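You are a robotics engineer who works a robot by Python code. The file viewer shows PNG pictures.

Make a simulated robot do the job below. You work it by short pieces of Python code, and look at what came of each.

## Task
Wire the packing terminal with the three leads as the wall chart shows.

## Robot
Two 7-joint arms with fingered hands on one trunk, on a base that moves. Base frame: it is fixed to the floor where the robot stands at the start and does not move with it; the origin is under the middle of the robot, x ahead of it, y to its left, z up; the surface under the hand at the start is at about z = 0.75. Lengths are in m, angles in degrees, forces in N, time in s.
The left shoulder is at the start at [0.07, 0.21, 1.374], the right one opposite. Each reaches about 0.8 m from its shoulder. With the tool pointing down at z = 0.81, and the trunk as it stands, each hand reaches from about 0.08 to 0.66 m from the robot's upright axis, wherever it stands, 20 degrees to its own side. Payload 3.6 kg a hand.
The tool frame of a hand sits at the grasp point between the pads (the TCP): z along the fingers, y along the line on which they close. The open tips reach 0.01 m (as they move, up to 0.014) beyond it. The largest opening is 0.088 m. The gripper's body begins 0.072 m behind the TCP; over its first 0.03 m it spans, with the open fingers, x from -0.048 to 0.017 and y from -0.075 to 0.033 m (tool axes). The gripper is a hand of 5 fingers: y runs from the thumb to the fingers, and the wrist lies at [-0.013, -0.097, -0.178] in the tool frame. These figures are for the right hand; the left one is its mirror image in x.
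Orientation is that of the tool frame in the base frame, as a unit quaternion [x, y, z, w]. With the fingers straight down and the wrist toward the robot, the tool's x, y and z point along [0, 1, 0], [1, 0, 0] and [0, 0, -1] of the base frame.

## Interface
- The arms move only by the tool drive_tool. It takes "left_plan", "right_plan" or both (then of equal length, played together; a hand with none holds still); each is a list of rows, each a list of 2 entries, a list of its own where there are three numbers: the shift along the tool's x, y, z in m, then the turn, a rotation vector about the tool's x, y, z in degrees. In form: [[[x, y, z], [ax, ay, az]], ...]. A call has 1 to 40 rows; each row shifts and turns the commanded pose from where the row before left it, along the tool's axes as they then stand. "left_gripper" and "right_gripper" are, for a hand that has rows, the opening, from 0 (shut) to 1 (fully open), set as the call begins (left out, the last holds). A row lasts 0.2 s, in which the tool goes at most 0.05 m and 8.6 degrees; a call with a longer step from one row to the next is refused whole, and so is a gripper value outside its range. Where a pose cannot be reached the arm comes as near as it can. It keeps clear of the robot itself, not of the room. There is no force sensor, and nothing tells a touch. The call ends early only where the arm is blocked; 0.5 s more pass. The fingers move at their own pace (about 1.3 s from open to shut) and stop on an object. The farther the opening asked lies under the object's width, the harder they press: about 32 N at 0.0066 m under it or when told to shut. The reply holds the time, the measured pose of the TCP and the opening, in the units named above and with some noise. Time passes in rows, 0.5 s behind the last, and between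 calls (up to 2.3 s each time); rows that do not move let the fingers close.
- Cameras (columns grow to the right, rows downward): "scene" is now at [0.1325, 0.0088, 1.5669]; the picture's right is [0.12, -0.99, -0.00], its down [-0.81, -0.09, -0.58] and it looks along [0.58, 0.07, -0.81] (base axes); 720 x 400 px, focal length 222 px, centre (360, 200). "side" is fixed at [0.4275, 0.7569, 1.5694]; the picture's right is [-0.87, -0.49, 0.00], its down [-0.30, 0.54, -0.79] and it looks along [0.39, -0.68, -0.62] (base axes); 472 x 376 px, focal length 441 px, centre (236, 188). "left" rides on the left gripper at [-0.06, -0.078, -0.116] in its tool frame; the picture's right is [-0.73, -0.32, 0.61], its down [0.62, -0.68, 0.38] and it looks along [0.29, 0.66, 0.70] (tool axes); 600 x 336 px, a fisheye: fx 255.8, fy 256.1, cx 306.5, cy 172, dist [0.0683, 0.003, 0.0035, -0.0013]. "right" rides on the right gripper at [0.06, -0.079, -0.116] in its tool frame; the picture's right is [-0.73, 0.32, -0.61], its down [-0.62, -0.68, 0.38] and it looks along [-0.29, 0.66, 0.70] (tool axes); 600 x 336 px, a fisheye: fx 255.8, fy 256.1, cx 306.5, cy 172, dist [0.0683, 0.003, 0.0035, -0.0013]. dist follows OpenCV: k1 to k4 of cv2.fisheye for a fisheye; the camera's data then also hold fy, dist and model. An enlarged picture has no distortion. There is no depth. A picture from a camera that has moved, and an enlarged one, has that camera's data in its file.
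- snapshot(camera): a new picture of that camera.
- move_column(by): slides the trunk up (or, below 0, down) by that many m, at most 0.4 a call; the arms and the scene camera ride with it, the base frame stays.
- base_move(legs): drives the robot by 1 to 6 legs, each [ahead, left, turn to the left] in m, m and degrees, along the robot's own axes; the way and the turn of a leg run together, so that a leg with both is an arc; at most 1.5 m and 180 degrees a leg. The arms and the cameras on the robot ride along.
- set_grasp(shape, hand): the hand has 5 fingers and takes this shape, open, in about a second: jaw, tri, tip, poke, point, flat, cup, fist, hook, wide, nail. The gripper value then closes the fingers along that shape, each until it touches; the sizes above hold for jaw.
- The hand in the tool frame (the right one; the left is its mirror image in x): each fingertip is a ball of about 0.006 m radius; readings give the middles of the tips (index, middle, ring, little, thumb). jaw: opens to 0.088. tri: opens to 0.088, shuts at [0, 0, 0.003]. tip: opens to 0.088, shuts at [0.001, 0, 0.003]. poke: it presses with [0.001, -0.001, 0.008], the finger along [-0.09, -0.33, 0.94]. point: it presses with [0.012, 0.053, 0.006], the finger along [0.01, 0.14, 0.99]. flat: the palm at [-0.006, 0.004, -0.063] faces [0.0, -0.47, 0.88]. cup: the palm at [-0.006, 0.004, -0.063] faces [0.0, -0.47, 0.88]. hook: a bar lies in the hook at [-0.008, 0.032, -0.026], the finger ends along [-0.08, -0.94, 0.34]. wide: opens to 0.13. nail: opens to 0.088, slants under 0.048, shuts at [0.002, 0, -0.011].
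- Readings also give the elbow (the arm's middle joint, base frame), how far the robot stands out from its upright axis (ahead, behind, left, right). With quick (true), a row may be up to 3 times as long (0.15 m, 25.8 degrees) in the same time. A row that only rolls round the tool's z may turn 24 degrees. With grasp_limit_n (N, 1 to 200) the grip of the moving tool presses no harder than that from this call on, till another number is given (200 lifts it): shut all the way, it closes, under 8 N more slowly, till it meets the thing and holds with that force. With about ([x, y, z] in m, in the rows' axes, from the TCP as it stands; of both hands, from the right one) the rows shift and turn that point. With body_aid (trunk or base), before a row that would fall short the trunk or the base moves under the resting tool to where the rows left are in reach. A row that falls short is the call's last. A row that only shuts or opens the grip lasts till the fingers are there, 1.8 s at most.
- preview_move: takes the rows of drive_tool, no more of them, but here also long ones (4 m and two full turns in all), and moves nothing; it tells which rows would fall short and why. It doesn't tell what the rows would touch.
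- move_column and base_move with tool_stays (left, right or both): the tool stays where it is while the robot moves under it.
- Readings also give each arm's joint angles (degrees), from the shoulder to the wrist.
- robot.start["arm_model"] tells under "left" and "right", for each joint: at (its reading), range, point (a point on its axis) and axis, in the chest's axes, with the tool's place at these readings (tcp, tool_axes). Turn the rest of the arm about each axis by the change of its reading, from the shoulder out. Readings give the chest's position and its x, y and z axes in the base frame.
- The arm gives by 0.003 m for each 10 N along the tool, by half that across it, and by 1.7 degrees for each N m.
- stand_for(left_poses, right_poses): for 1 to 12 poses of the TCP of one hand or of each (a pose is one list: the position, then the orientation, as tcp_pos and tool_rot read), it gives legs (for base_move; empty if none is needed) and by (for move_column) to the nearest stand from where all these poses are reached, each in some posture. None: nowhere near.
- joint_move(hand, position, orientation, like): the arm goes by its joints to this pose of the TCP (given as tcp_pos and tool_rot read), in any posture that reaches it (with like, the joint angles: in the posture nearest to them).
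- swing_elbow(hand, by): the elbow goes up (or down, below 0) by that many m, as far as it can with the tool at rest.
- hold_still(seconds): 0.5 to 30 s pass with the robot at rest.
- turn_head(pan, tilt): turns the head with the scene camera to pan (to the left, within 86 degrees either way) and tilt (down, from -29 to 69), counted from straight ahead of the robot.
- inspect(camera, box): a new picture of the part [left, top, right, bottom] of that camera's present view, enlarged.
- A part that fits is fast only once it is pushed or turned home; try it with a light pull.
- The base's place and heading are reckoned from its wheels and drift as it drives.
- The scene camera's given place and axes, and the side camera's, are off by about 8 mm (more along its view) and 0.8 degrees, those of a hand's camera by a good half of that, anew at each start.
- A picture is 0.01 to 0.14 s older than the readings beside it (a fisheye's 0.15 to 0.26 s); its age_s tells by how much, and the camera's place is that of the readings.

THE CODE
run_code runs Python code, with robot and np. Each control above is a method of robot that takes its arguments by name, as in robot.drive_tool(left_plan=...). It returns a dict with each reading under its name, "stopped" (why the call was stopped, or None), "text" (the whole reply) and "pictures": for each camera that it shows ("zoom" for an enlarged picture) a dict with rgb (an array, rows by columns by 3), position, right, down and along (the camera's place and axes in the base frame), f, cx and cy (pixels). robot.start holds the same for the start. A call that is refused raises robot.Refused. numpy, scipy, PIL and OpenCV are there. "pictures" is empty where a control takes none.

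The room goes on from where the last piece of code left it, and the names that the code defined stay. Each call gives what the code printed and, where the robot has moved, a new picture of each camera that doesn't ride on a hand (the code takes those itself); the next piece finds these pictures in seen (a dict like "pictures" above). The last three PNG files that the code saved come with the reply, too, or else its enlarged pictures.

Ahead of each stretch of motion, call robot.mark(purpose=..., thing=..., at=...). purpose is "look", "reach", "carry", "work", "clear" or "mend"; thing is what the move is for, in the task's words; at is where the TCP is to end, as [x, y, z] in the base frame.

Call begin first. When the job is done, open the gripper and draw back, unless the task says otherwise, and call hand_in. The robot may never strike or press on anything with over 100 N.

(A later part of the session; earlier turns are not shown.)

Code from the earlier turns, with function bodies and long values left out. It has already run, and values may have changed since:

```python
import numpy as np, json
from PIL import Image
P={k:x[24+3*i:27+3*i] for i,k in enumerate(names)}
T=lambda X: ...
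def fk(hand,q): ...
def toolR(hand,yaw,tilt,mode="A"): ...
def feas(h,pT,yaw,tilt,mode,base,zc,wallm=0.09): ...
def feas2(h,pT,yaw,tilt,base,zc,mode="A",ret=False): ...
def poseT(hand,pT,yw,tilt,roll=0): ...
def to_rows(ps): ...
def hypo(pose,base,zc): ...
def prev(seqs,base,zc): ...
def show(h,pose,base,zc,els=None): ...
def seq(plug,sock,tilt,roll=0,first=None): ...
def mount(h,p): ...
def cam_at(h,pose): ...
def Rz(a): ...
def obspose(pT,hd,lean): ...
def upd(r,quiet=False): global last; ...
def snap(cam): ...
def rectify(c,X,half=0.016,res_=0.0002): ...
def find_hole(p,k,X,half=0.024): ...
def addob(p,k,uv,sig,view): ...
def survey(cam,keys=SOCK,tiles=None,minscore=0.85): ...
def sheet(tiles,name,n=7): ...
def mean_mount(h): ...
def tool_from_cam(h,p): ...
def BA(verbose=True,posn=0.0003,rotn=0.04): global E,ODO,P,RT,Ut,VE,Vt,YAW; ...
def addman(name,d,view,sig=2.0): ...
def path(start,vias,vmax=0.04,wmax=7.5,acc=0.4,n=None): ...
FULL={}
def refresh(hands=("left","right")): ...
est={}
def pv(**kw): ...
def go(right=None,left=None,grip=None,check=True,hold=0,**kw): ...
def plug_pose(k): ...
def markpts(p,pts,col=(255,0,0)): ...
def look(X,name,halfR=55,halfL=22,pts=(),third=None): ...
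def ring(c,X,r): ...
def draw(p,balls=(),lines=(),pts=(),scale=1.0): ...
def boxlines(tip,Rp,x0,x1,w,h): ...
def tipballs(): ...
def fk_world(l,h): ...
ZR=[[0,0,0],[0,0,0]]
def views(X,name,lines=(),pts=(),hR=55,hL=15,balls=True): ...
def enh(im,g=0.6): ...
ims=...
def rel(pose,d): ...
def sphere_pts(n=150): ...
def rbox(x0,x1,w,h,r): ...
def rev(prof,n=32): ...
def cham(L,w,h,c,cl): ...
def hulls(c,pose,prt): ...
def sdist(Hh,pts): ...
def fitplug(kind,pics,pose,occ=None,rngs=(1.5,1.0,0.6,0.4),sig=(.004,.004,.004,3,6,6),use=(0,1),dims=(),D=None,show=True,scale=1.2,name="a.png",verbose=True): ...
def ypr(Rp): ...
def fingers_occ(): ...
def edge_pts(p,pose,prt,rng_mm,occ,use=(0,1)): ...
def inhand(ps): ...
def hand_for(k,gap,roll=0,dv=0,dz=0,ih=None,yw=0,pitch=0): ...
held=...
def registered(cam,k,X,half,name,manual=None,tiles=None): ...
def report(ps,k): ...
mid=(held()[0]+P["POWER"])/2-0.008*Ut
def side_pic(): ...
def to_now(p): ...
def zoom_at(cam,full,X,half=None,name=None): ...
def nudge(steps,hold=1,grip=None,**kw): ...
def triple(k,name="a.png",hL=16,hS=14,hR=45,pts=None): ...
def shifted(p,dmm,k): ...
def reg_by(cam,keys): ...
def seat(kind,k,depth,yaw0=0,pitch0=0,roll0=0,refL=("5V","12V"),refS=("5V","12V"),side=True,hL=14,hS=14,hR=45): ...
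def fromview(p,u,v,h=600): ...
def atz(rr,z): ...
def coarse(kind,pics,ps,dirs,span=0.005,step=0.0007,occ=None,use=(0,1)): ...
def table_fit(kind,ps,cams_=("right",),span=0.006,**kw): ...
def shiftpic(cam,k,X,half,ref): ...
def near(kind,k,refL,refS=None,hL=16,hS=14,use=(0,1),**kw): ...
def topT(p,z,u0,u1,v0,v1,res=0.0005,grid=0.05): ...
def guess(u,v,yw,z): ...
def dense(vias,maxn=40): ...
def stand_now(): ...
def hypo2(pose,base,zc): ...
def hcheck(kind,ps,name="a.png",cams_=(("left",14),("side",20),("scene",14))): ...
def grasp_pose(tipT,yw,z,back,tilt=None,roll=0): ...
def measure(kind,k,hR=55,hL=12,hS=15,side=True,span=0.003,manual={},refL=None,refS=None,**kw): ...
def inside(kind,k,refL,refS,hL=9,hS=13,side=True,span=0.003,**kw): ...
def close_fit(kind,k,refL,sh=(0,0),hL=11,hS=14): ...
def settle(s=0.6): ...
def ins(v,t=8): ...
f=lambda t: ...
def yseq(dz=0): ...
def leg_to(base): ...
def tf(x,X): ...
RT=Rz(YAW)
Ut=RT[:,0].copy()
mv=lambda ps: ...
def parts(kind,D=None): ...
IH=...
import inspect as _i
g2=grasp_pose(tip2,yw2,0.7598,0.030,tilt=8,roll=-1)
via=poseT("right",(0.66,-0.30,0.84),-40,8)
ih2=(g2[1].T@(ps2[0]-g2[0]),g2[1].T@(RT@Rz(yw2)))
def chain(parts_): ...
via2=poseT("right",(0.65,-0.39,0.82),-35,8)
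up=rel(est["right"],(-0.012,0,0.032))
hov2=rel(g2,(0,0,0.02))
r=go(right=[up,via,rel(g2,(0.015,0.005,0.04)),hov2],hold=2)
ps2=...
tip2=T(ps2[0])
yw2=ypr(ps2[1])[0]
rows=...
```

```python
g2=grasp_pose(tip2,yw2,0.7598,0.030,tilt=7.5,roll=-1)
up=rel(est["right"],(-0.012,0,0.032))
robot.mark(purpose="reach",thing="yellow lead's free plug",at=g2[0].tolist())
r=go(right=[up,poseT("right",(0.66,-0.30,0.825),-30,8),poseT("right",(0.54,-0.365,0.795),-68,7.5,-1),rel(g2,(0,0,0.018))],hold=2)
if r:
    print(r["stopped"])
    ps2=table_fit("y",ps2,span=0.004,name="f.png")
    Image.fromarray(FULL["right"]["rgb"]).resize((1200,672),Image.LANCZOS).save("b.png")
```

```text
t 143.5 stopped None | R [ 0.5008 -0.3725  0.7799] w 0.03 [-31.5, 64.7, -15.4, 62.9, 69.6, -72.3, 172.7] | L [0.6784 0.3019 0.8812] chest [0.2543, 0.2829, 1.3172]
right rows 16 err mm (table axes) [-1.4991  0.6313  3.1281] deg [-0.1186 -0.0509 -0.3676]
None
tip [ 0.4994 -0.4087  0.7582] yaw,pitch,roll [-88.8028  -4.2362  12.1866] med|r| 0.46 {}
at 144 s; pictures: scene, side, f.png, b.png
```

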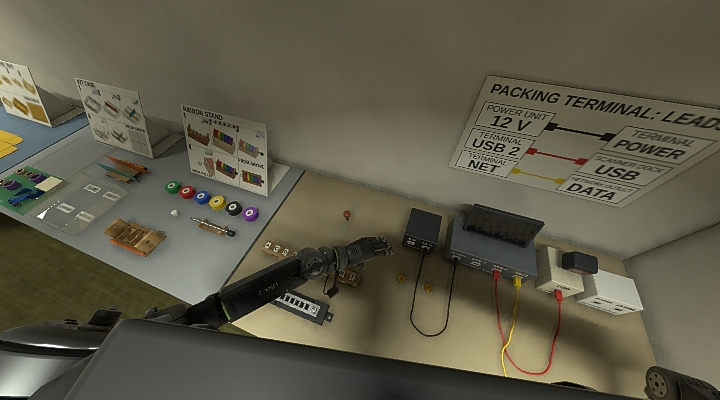

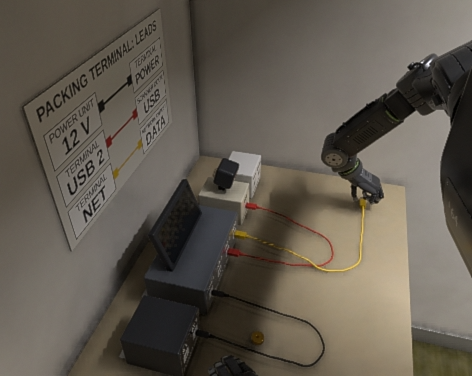

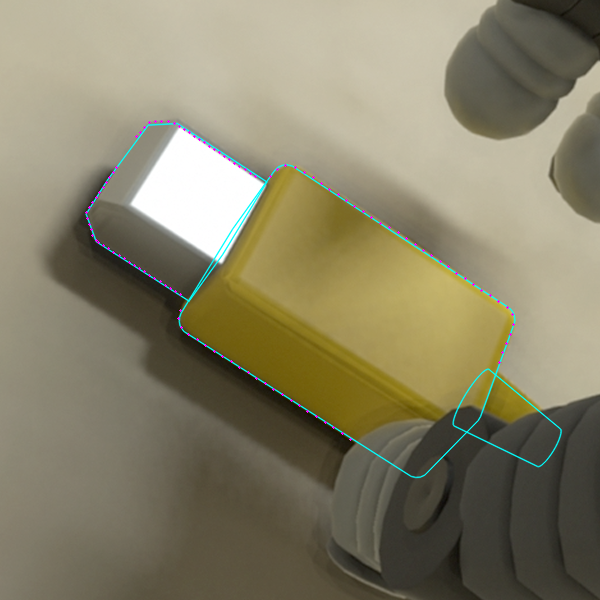

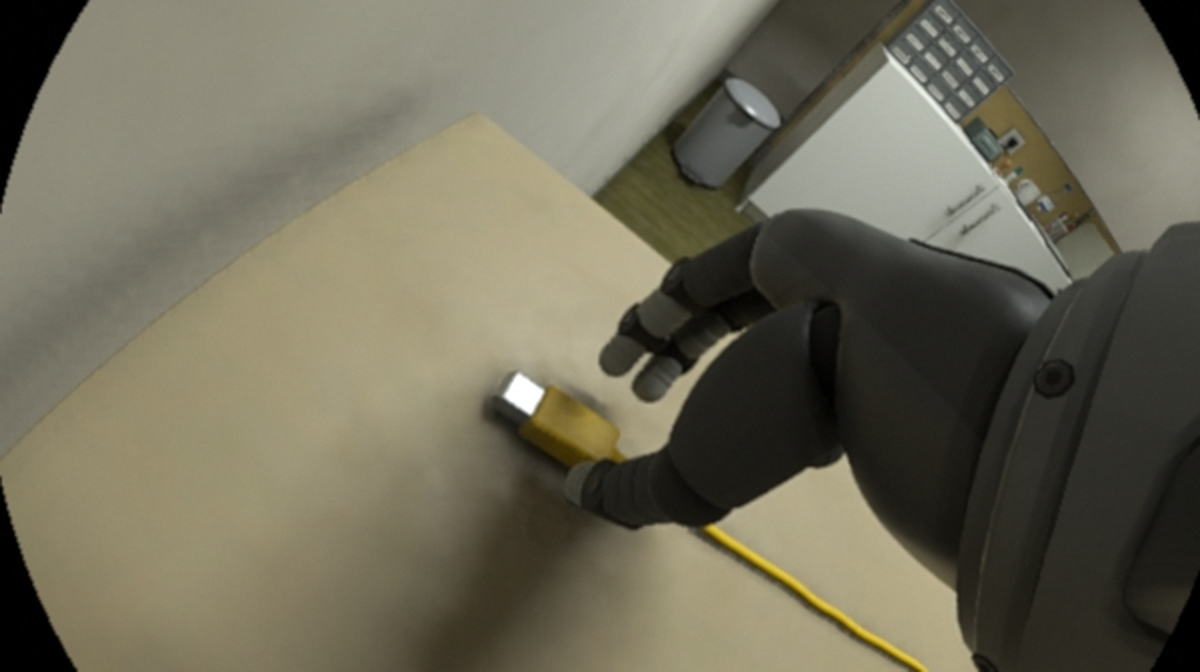

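```python
refresh(); print(T(est["right"][0]))
pf=table_fit("y",guess(0.5005,-0.407,-87,0.758),span=0.004,name="f.png",sig=(.003,.003,.0003,1,0.5,4))
pg=table_fit("y",pf,span=0.001,name="g.png",sig=(.003,.003,.004,1,0.5,4))
pS=table_fit("y",guess(0.5042,-0.4041,-85,0.758),cams_=("side",),span=0.003,name="h.png",sig=(.003,.003,.0003,1,0.5,4))
```

```text
[ 0.5002 -0.3736  0.7809]
tip [ 0.4992 -0.4086  0.758 ] yaw,pitch,roll [-88.7017  -3.479    0.4112] med|r| 0.51 {}
tip [ 0.4991 -0.4087  0.7578] yaw,pitch,roll [-88.7522  -3.6467   0.7706] med|r| 0.46 {}
tip [ 0.5042 -0.4043  0.7581] yaw,pitch,roll [-85.0974   0.1347   1.9588] med|r| 0.5 {}
at 144 s; pictures: f.png, g.png, h.png
```

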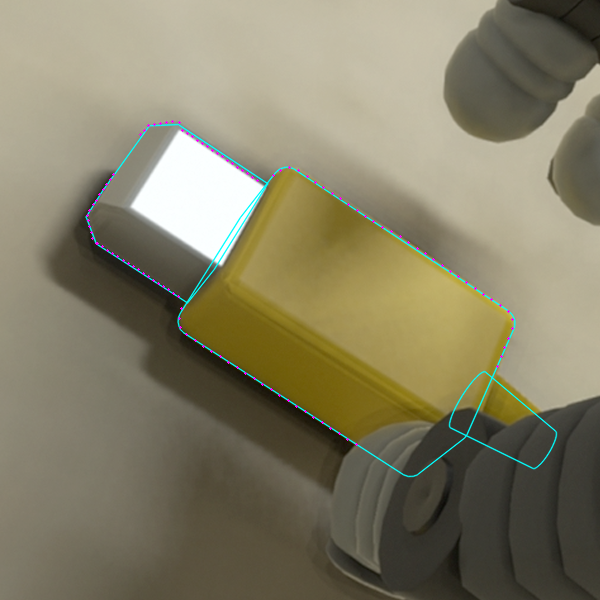

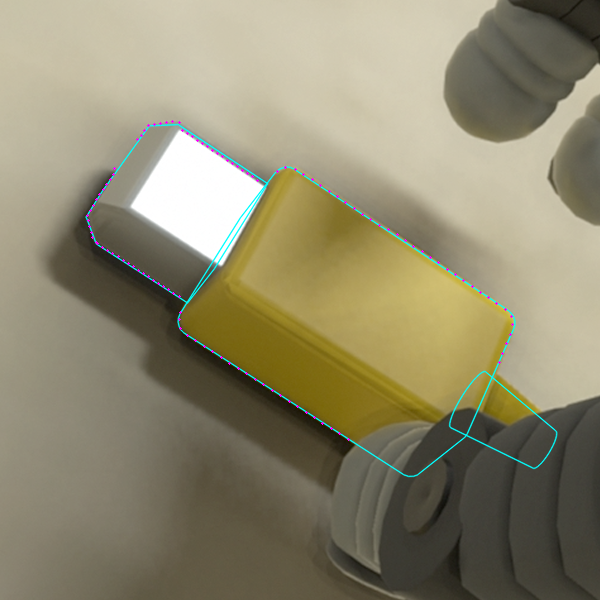

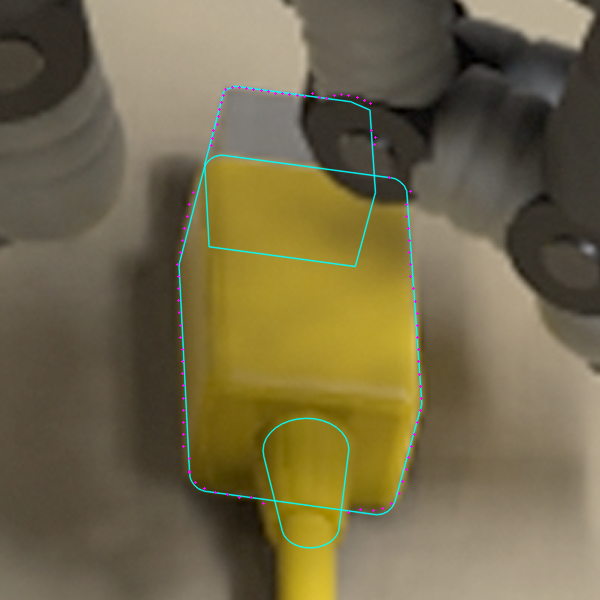

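```python
pf=table_fit("y",guess(0.4992,-0.4086,-86,0.758),span=0.001,name="f.png",sig=(.003,.003,.0003,0.3,0.03,4))
pg=table_fit("y",pf,span=0.001,name="g.png",sig=(.004,.004,.004,0.3,0.03,4))
hcheck("y",pf,name="h.png",cams_=(("left",10),("side",14)))
```

```text
tip [ 0.5002 -0.4087  0.7598] yaw,pitch,roll [-86.6328  -0.0027   0.0258] med|r| 0.48 {}
tip [ 0.5003 -0.4086  0.7599] yaw,pitch,roll [-86.6272  -0.0049   0.043 ] med|r| 0.48 {}
at 144 s; pictures: f.png, g.png, h.png
```

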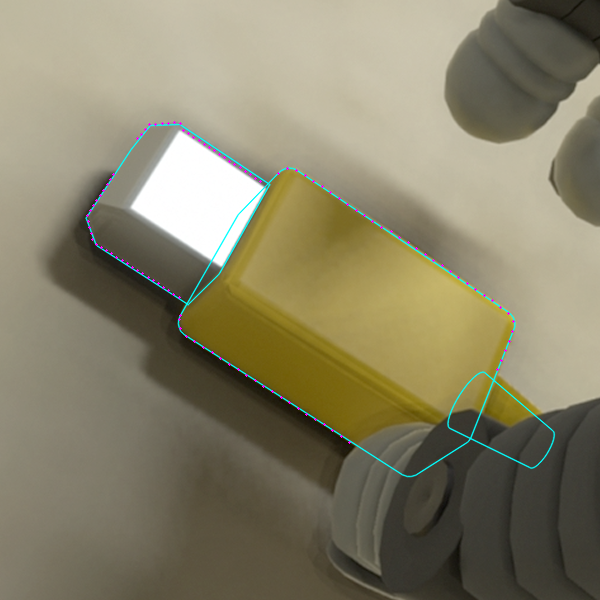

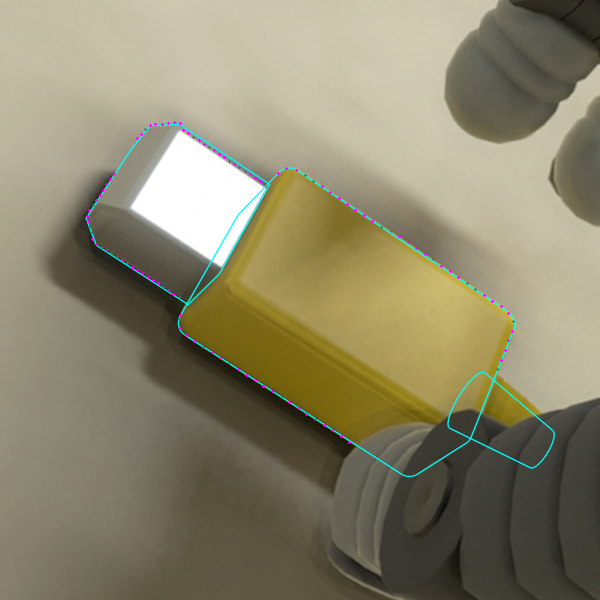

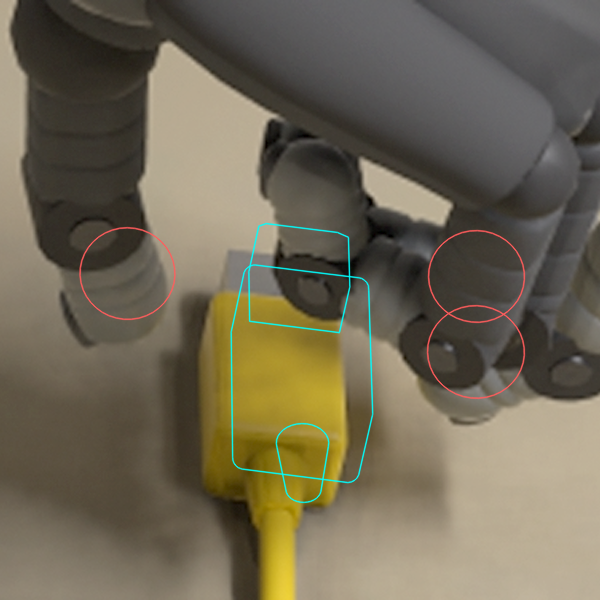

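```python
ps2=pf; tip2=T(pf[0])+np.array([0.0005,0,0]); yw2=-86.0
g2=grasp_pose(tip2,yw2,0.7608,0.0297,tilt=7.5,roll=-1)
robot.mark(purpose="reach",thing="yellow lead's free plug",at=g2[0].tolist())
r=go(right=[rel(g2,(0,0,0.010)),g2],vmax=0.009,hold=2)
if r:
    refresh(); print(T(est["right"][0]),T(g2[0]))
    pf=table_fit("y",ps2,span=0.002,name="f.png",sig=(.003,.003,.002,0.3,0.03,4))
    print("in hand",inhand(pf)[0]*1000)
    hcheck("y",pf,name="h.png",cams_=(("side",14),))
```

```text
t 145.0 stopped None | R [ 0.5018 -0.376   0.7611] w 0.0299 [-24.9, 60.5, -18.0, 55.2, 66.3, -72.2, 168.7] | L [0.6783 0.3024 0.8811] chest [0.2533, 0.2829, 1.3179]
right rows 5 err mm (table axes) [ 2.6948  2.6681 -0.7466] deg [-0.0128  0.0042  0.3   ]
[ 0.5014 -0.3764  0.7601] [ 0.4987 -0.379   0.7608]
tip [ 0.4983 -0.4079  0.7596] yaw,pitch,roll [-87.7439  -0.0036   0.0268] med|r| 0.55 {}
in hand [30.9121  5.4078  4.6662]
at 145 s; pictures: scene, side, f.png, h.png
```

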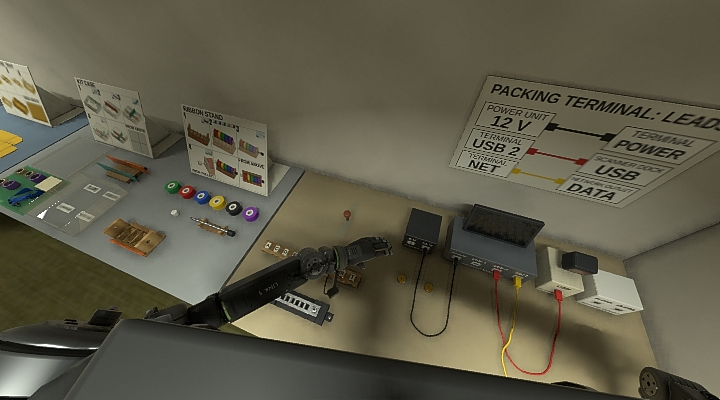

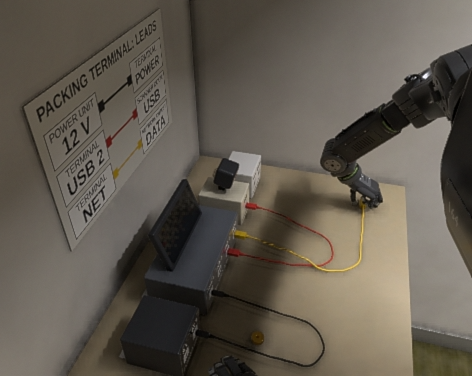

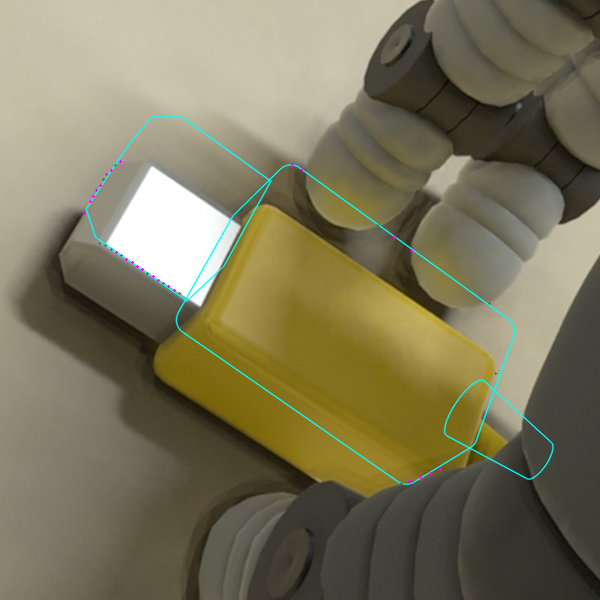

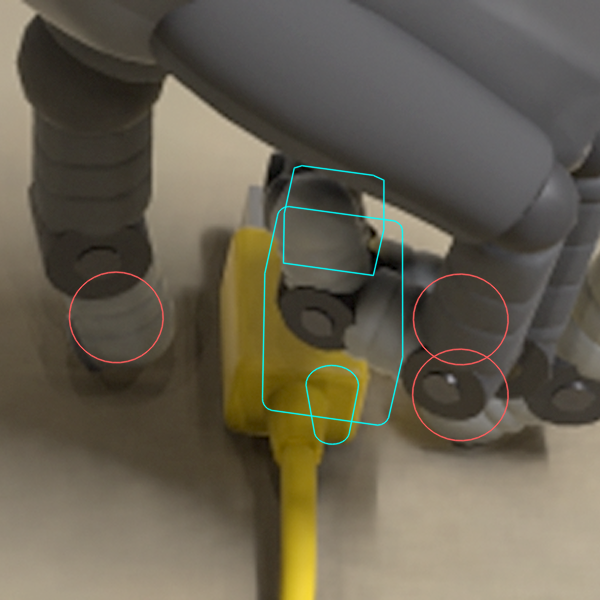

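```python
refresh()
pf=table_fit("y",guess(0.503,-0.407,-86.5,0.7595),span=0.004,name="f.png",sig=(.003,.003,.002,0.3,0.03,4))
print("in hand",inhand(pf)[0]*1000, T(est["right"][0]), ypr(est["right"][1]))
hcheck("y",pf,name="h.png",cams_=(("side",14),))
print(last["right_fingertips"])
```

```text
tip [ 0.5036 -0.4076  0.7581] yaw,pitch,roll [-85.6624  -0.0011   0.1133] med|r| 0.57 {}
in hand [30.7543  0.0869  6.0802] [ 0.5014 -0.3763  0.7601] [-85.5647   7.5111 178.9841]
[[0.0082, 0.0214, 0.0042], [-0.007, 0.0208, 0.0026], [-0.0213, -0.0059, -0.0466], [-0.0303, -0.0072, -0.0515], [0.0004, -0.0233, 0.0024]]
at 145 s; pictures: f.png, h.png
```

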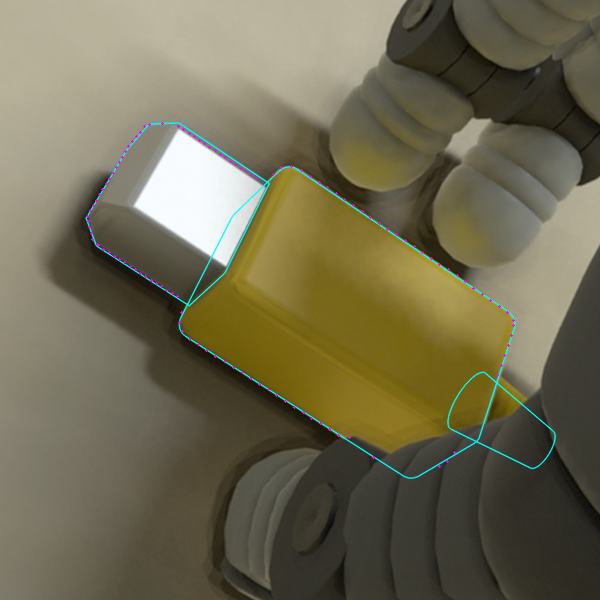

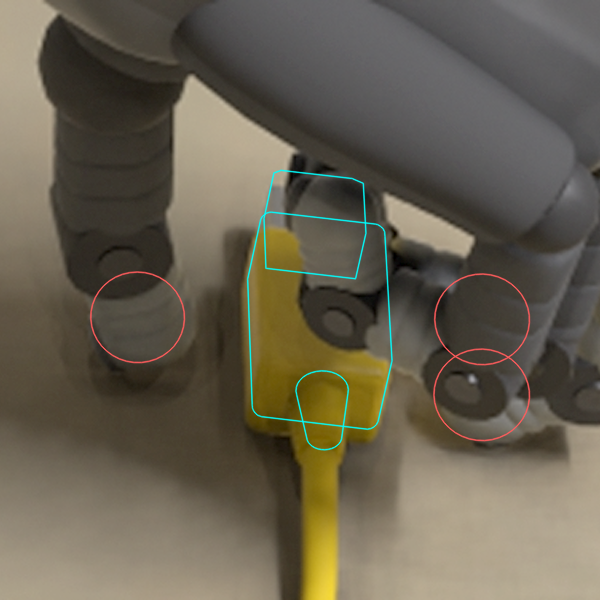

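```python
r=nudge([(0,-0.5,.3),(0,-0.5,.3)],hold=4,grip=0.0,grasp_limit_n=10)
refresh()
pf=table_fit("y",pf,span=0.002,name="f.png",sig=(.003,.003,.002,1,1,4))
IH=inhand(pf); print("in hand",IH[0]*1000, r["right_opening"] if "right_opening" in r else "")
hcheck("y",pf,name="h.png",cams_=(("side",14),))
```

```text
t 146.8 stopped None | R [ 0.5007 -0.3792  0.7604] w 0.0102 [-25.1, 60.6, -17.9, 55.2, 66.4, -72.0, 168.7] | L [0.6784 0.3021 0.8812] chest [0.2536, 0.2824, 1.3178]
asked [ 0.  -1.   0.6] moved [-1.6744 -2.4706  1.0272] [[0.008, 0.0095, 0.004], [-0.0074, 0.0105, 0.0024]] [-0.0002, -0.0147, 0.0031]
tip [ 0.5035 -0.4094  0.7582] yaw,pitch,roll [-84.1251  -3.2188  11.4284] med|r| 0.6 {}
in hand [30.1648 -1.6116  6.9302]
at 147 s; pictures: scene, side, f.png, h.png
```

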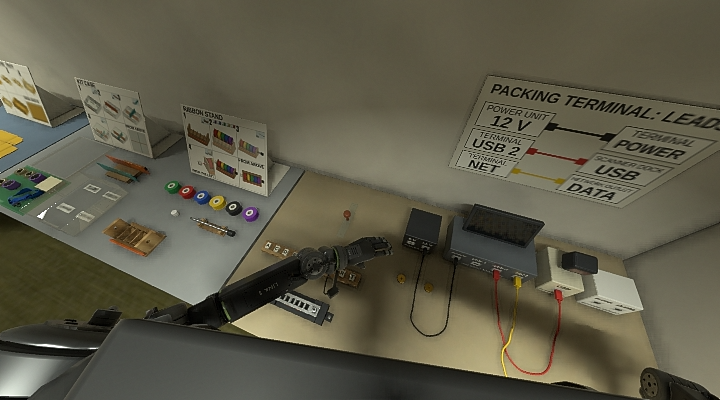

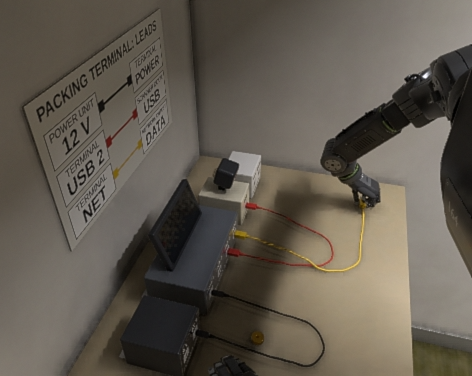

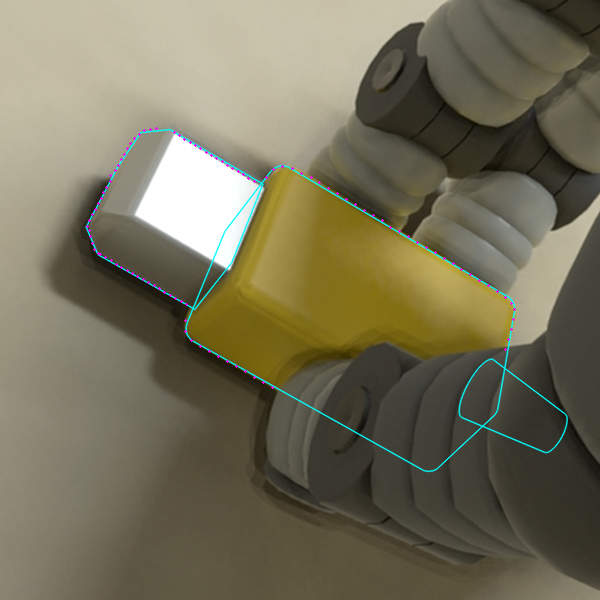

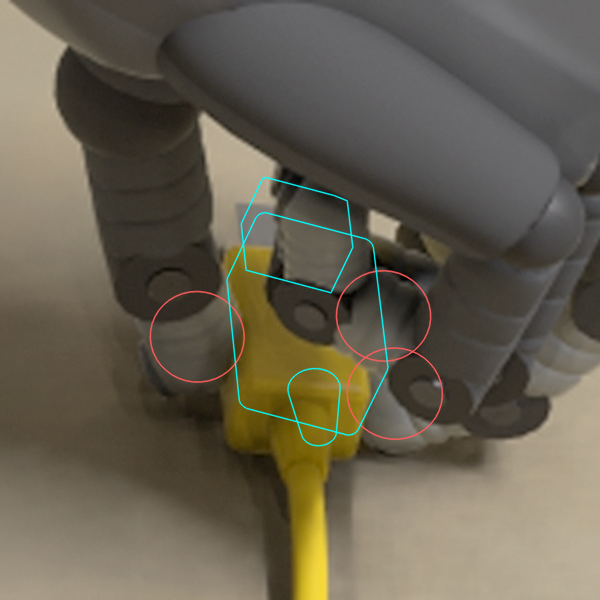

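```python
refresh()
pf=table_fit("y",guess(0.5035,-0.4094,-83,0.7582),span=0.001,name="f.png",sig=(.003,.003,.002,0.1,0.05,4))
IH=inhand(pf); print("in hand",IH[0]*1000, ypr(est["right"][1]))
tgt=hand_for("DATA",0.009,0)
print(T(tgt[0]),ypr(tgt[1]))
cur=est["right"]
vias=[rel(cur,(0.004,0.001,0.018)),poseT("right",(0.55,-0.385,0.80),-66,7.5,-1),poseT("right",(0.66,-0.398,0.81),-25,7.5,-1),hand_for("DATA",0.045,0,dz=0.002),tgt]
rows=to_rows(path(cur,vias,vmax=0.03)); print(len(rows),pv(right_plan=rows+to_rows(path(tgt,[hand_for("DATA",-0.023,0,dv=0.004)],vmax=0.02))))
```

```text
tip [ 0.5038 -0.4093  0.7588] yaw,pitch,roll [-82.373   -0.0085   0.0039] med|r| 0.65 {}
in hand [30.1418 -1.8542  6.3199] [-85.6592   7.6315 179.0325]
[ 0.77   -0.4028  0.794 ] [ -3.2857   7.6402 179.0291]
16 every row is in reach
at 147 s; pictures: scene, side, f.png
```

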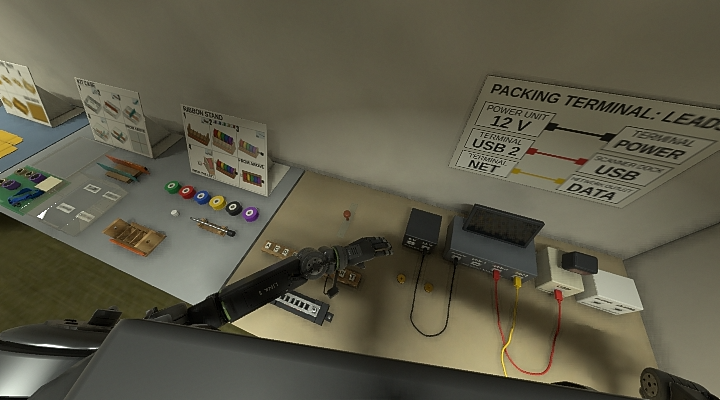

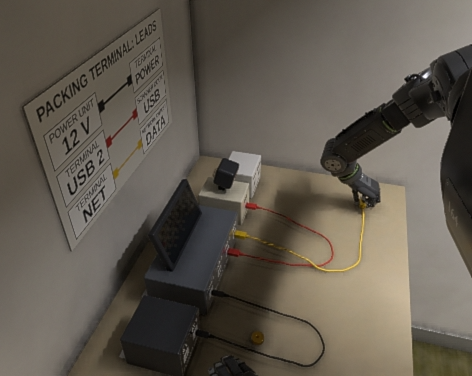

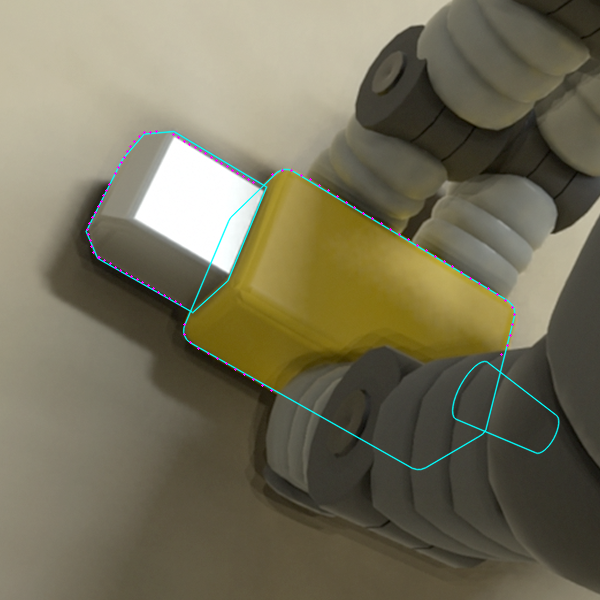

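```python
tgt=hand_for("DATA",0.011,0); vias[-1]=tgt
robot.mark(purpose="carry",thing="yellow lead's plug to network outlet DATA",at=tgt[0].tolist())
r=go(right=vias,vmax=0.03,hold=1)
if r:
    print(r["stopped"]); settle(0.5)
    FULL["side"]=to_now(snap("side")); FULL["scene"]=snap("scene")
    mid=P["DATA"]-0.02*Ut
    ims=[]
    for cam,hf in (("left",10),("side",15),("right",70)):
        p=zoom_at(cam,FULL[cam],mid,hf,cam+"_x")
        if p is not None: ims.append(enh(draw(p,pts=[P["DATA"],P["PHONE"],held()[0]],scale=560/p["rgb"].shape[0]),0.7))
    Image.fromarray(np.hstack(ims[:2])).save("b.png"); Image.fromarray(ims[2]).save("c.png")
```

```text
Traceback (most recent call last):
  File "code115", line 3, in <module>
    r=go(right=vias,vmax=0.03,hold=1)
  File "code23", line 48, in go
    r=upd(robot.drive_tool(**a,**kw)); refresh()
  File "code19", line 6, in upd
    if h+"_tcp_pos" in r: cur[h]=(np.array(r[h+"_tcp_pos"]),Rot.from_quat(r[h+"_tool_rot"]).as_matrix())
                          ~~~^^^
TypeError: 'tuple' object does not support item assignment
at 151 s; pictures: scene, side
```

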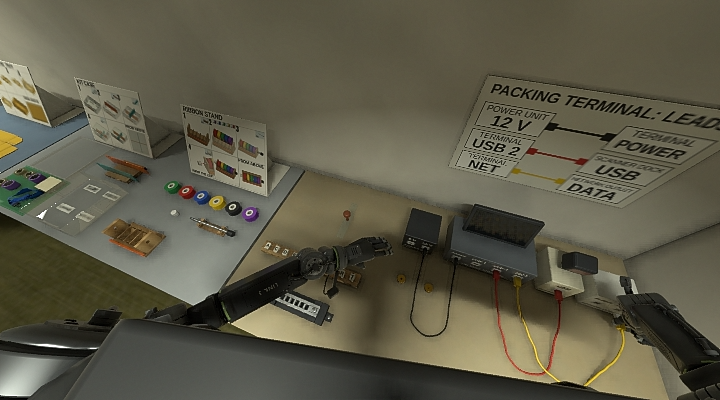

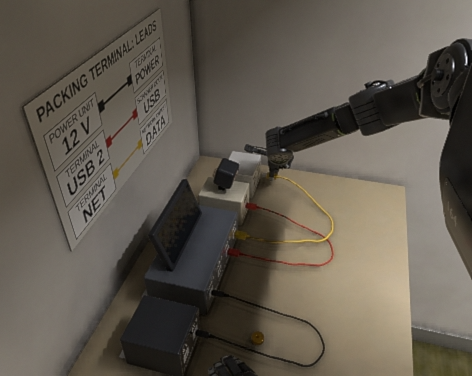

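```python
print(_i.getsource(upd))
cur={}
refresh(); settle(0.5); print(T(est["right"][0]-tgt[0])*1000)
FULL["side"]=to_now(snap("side")); FULL["scene"]=snap("scene")
mid=P["DATA"]-0.02*Ut
ims=[]
for cam,hf in (("left",10),("side",15),("right",70)):
    p=zoom_at(cam,FULL[cam],mid,hf,cam+"_x")
    if p is not None: ims.append(enh(draw(p,pts=[P["DATA"],P["PHONE"],held()[0]],scale=560/p["rgb"].shape[0]),0.7))
Image.fromarray(np.hstack(ims[:2])).save("b.png"); Image.fromarray(ims[2]).save("c.png")
```

```text
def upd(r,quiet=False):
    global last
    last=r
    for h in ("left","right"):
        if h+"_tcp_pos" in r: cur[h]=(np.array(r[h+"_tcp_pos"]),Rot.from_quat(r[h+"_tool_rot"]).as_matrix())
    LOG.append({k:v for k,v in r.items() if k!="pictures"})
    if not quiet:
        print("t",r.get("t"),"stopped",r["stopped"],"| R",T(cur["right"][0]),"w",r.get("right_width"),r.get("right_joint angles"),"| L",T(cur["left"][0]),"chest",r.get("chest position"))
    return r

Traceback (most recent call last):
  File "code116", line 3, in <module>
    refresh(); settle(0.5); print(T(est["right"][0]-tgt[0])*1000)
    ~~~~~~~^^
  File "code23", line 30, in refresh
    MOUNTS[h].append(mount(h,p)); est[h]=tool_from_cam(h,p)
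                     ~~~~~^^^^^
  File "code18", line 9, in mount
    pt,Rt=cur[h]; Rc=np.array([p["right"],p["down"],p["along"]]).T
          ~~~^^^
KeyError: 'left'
at 151 s; pictures: none, as the robot has not moved
```

```python
upd(robot.hold_still(seconds=0.5)); refresh(); print(T(est["right"][0]-tgt[0])*1000, last["right_fingertips"])
FULL["side"]=to_now(snap("side")); FULL["scene"]=snap("scene")
mid=P["DATA"]-0.02*Ut
ims=[]
for cam,hf in (("left",10),("side",15),("right",70)):
    p=zoom_at(cam,FULL[cam],mid,hf,cam+"_x")
    if p is not None: ims.append(enh(draw(p,pts=[P["DATA"],P["PHONE"],held()[0]],scale=560/p["rgb"].shape[0]),0.7))
Image.fromarray(np.hstack(ims[:2])).save("b.png"); Image.fromarray(ims[2]).save("c.png")
```

```text
t 151.0 stopped None | R [ 0.7694 -0.403   0.7919] w 0.0101 [7.2, 57.4, -30.2, 44.6, 28.6, -47.9, 111.5] | L [0.6789 0.3021 0.881 ] chest [0.2554, 0.2828, 1.3173]
[-0.351   0.9788 -2.4562] [[0.008, 0.0095, 0.004], [-0.0073, 0.0114, 0.0036], [-0.021, -0.0041, -0.0545], [-0.0316, -0.0056, -0.0588], [-0.0015, -0.0139, 0.0028]]
at 151 s; pictures: scene, side, b.png, c.png
```

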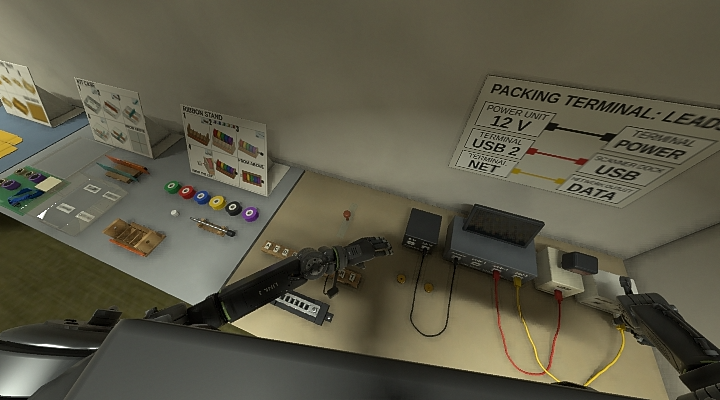

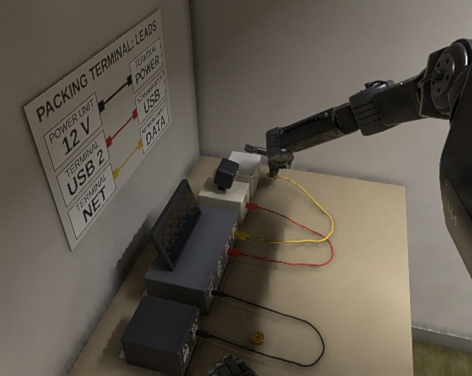

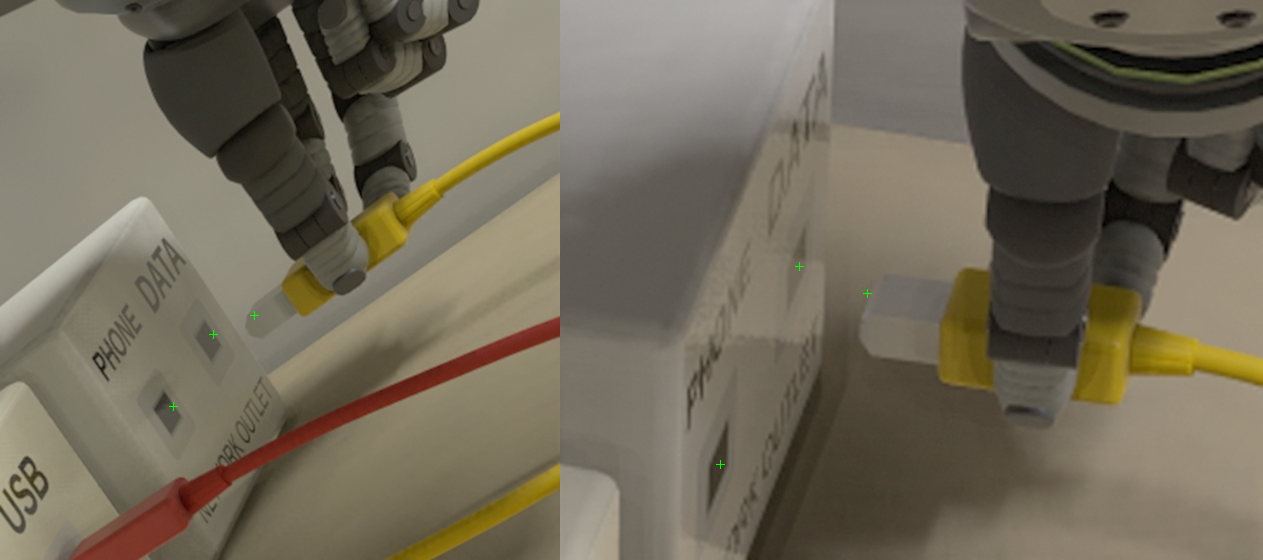

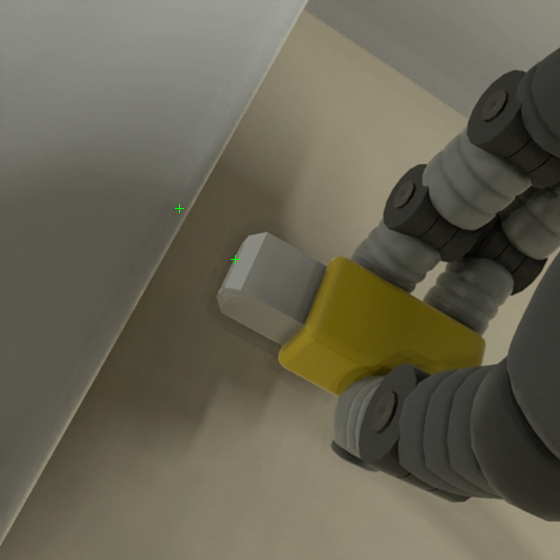

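```python
ps,pics,qa=measure("y","DATA",hL=8,hS=13)
```

```text
left socket score 0.96 area 0.89 shift mm [-1.9403  1.8688]
side socket score 0.83 area 0.90 shift mm [-0.4152 -0.6773]
right cam alone: tip vs DATA: gap 11.5 mm, left 2.08, up -2.72; yaw,pitch,roll [ 1.  -0.3  0. ]
tip [ 0.7966 -0.3961  0.789 ] yaw,pitch,roll [ 0.7481 -1.0215  1.8749] med|r| 0.27 {}
tip vs DATA: gap 13.2 mm, left 6.75, up -2.76; yaw,pitch,roll [ 0.7 -1.   1.9]
at 151 s; pictures: c.png, a.png, b.png
```

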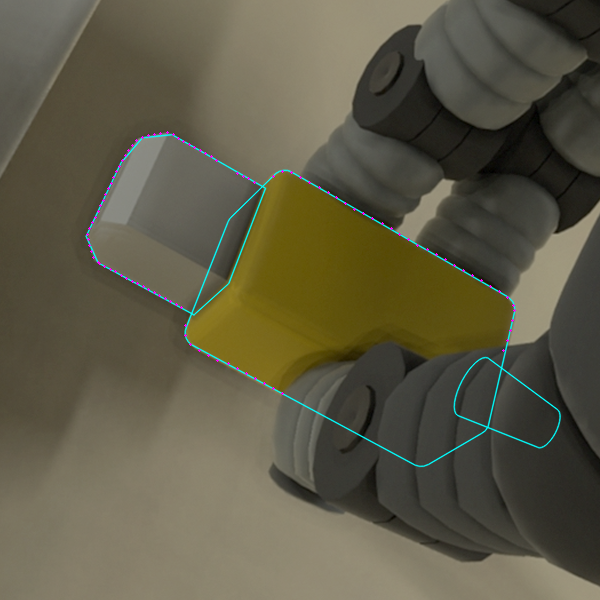

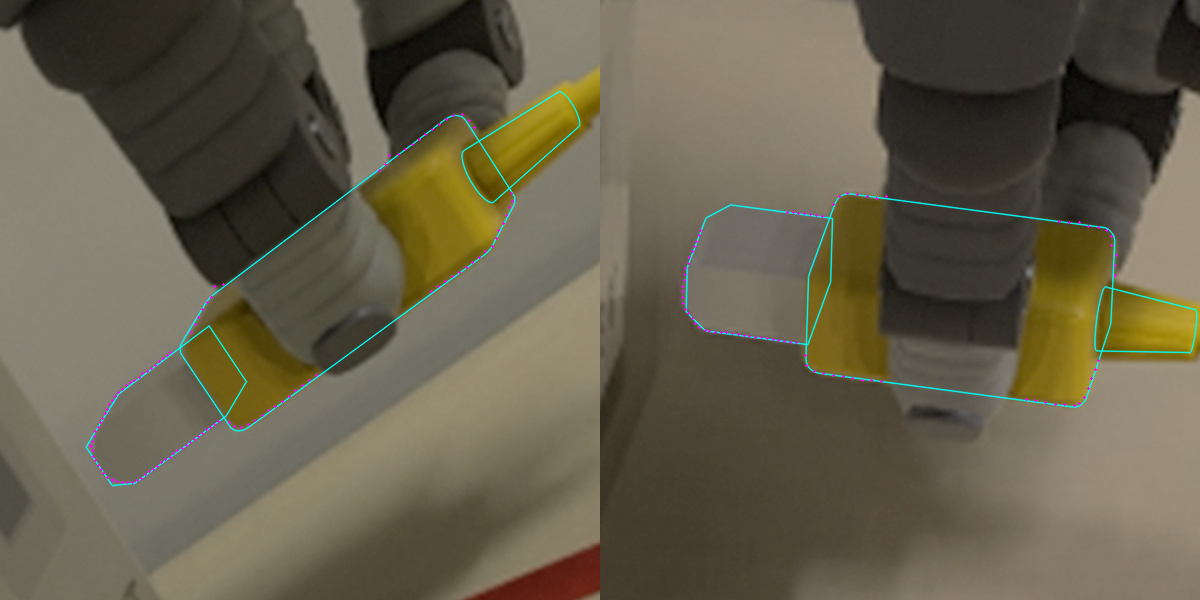

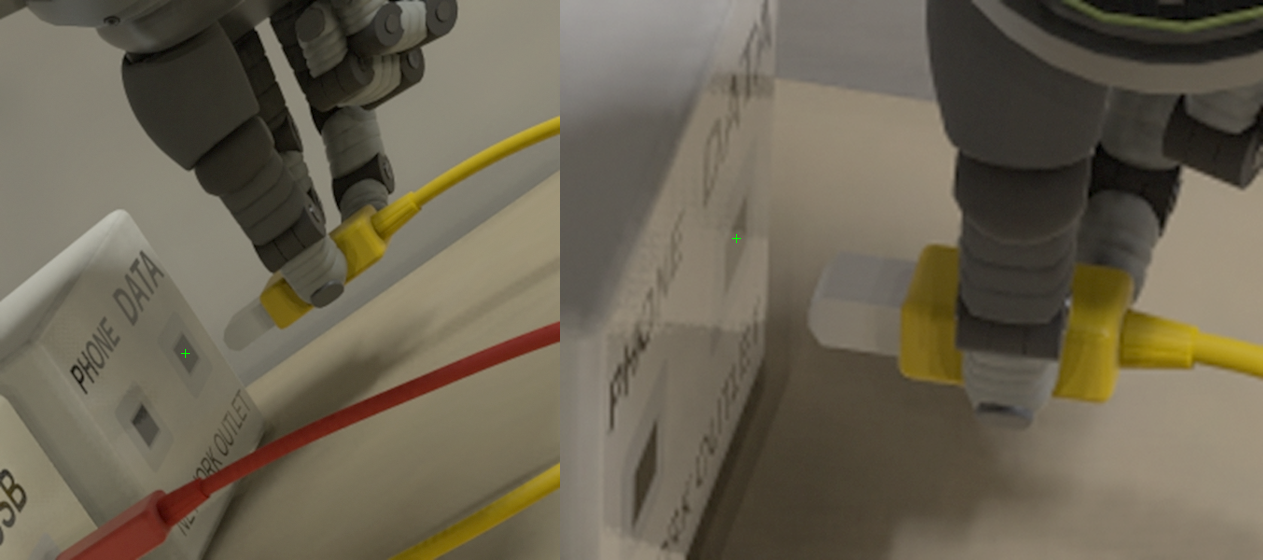

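```python
IH=inhand(ps); print(IH[0]*1000)
t2=hand_for("DATA",0.003,0.5)
robot.mark(purpose="carry",thing="yellow lead's plug to network outlet DATA",at=t2[0].tolist())
r=go(right=[t2],vmax=0.005,hold=1); settle(0.5)
ps,pics,qa=measure("y","DATA",hL=7,hS=12,refL=["PHONE"],refS=["PHONE"],span=0.005)
print(reg_by("left",["PHONE","DATA"]),reg_by("side",["PHONE","DATA"]))
```

```text
[27.9733 -7.5516  6.1599]
t 152.3 stopped None | R [ 0.7789 -0.4087  0.7937] w 0.0101 [11.1, 55.6, -30.6, 40.0, 26.6, -46.9, 110.5] | L [0.6788 0.302  0.8811] chest [0.2555, 0.2828, 1.3173]
right rows 5 err mm (table axes) [ 1.3612 -0.9933  0.3004] deg [0.1578 0.2167 0.1115]
t 152.8 stopped None | R [ 0.7789 -0.4085  0.7935] w 0.0101 [11.0, 55.6, -30.6, 40.0, 26.5, -46.9, 110.6] | L [0.6787 0.302  0.881 ] chest [0.2554, 0.2828, 1.3173]
drift [-0.0192  0.1543 -0.1752]
right cam alone: tip vs DATA: gap 0.1 mm, left -5.59, up -0.02; yaw,pitch,roll [0.2 0.  0.5]
tip [ 0.8077 -0.4037  0.7912] yaw,pitch,roll [ 0.1774 -0.2242  0.7976] med|r| 0.28 {}
tip vs DATA: gap 2.1 mm, left -0.85, up -0.56; yaw,pitch,roll [ 0.2 -0.2  0.8]
[('PHONE', array([-0.0028,  0.0022]))] [('PHONE', array([-0.0004, -0.0004]))]
at 153 s; pictures: scene, side, c.png, a.png, b.png
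```

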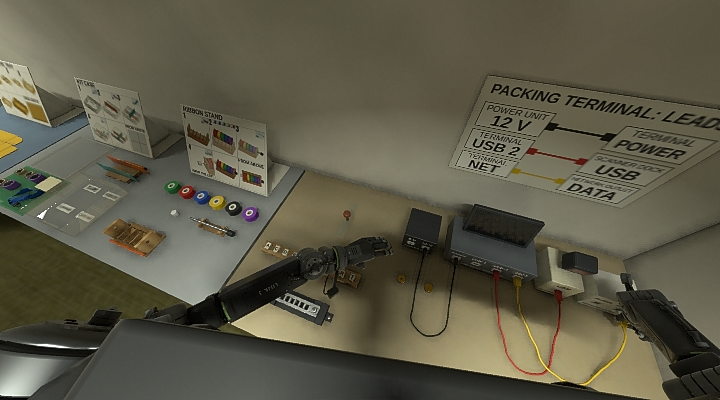

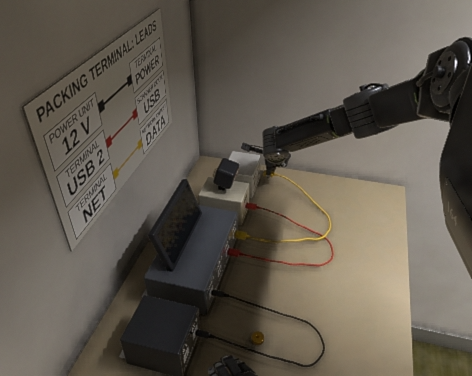

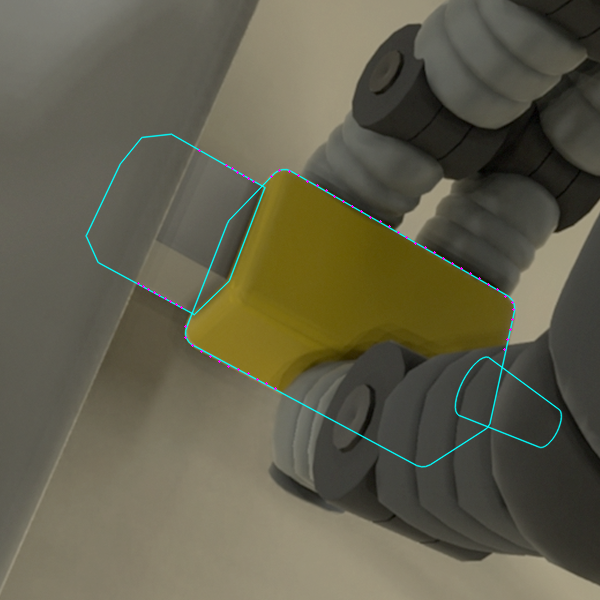

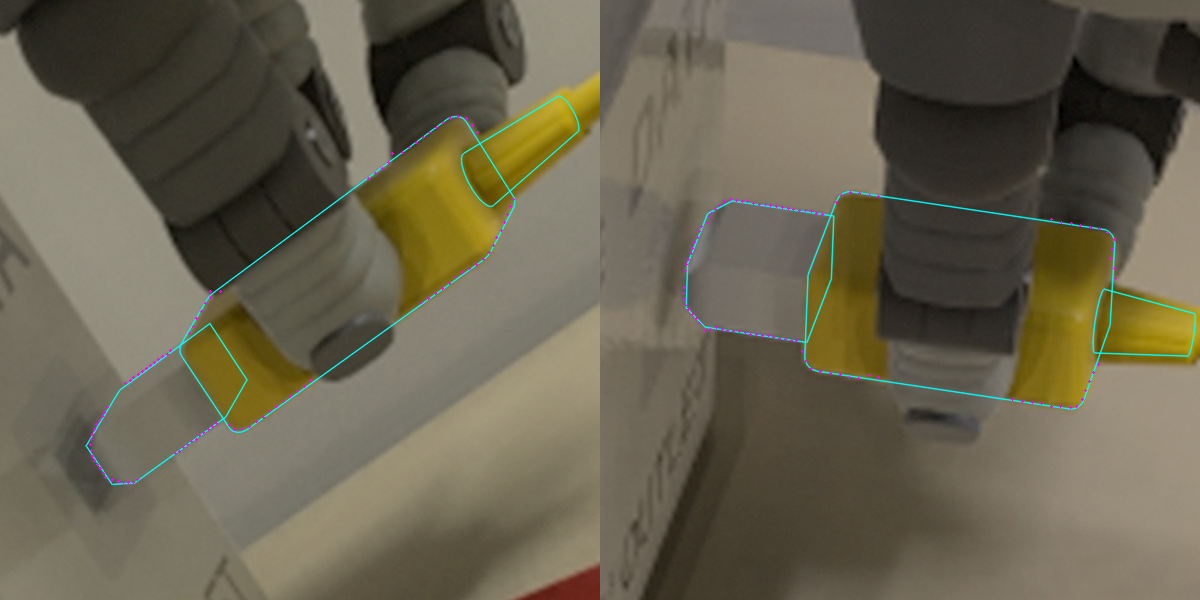

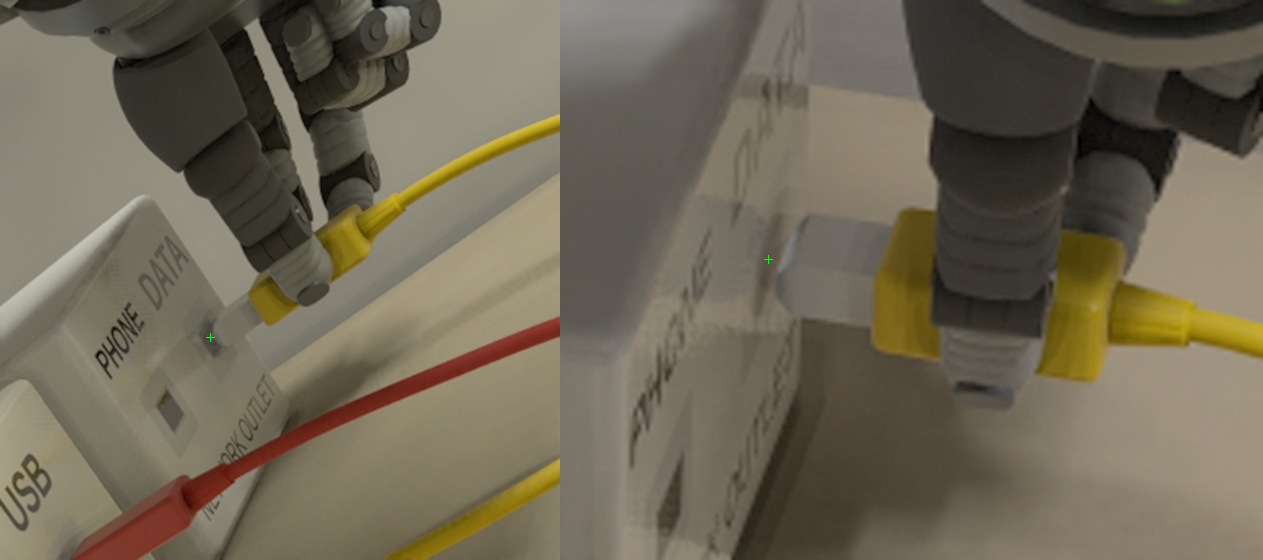

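```python
IH=inhand(ps)
robot.mark(purpose="work",thing="press the yellow lead's plug into network outlet DATA",at=hand_for("DATA",-0.013,0.5)[0].tolist())
r=nudge([(0.6,0.7,0.5),(1.6,0.1,0.1),(1.8,0,0),(1.8,0,0)],hold=3)
refresh()
ps=inside("y","DATA",["PHONE"],(-0.5,-0.6),hL=7,hS=12,span=0.002); print("by arm",end=" "); report(held(),"DATA")
```

```text
t 154.3 stopped None | R [ 0.7836 -0.4106  0.7948] w 0.0115 [13.2, 54.6, -30.8, 37.5, 26.3, -46.5, 108.9] | L [0.6785 0.3018 0.8813] chest [0.2538, 0.2826, 1.318]
asked [5.8 0.8 0.6] moved [ 3.936  -0.7478  0.553 ] [[0.0072, 0.0087, 0.003], [-0.0073, 0.0114, 0.0036]] [-0.0016, -0.014, 0.0025]
tip [ 0.8094 -0.4033  0.7917] yaw,pitch,roll [ 1.5429 -1.4284  1.1899] med|r| 0.23 {}
tip vs DATA: gap 0.4 mm, left -0.42, up -0.01; yaw,pitch,roll [ 1.5 -1.4  1.2]
by arm tip vs DATA: gap -1.8 mm, left -1.61, up -0.10; yaw,pitch,roll [ 0.2 -0.4  0.7]
at 154 s; pictures: scene, side, a.png
```

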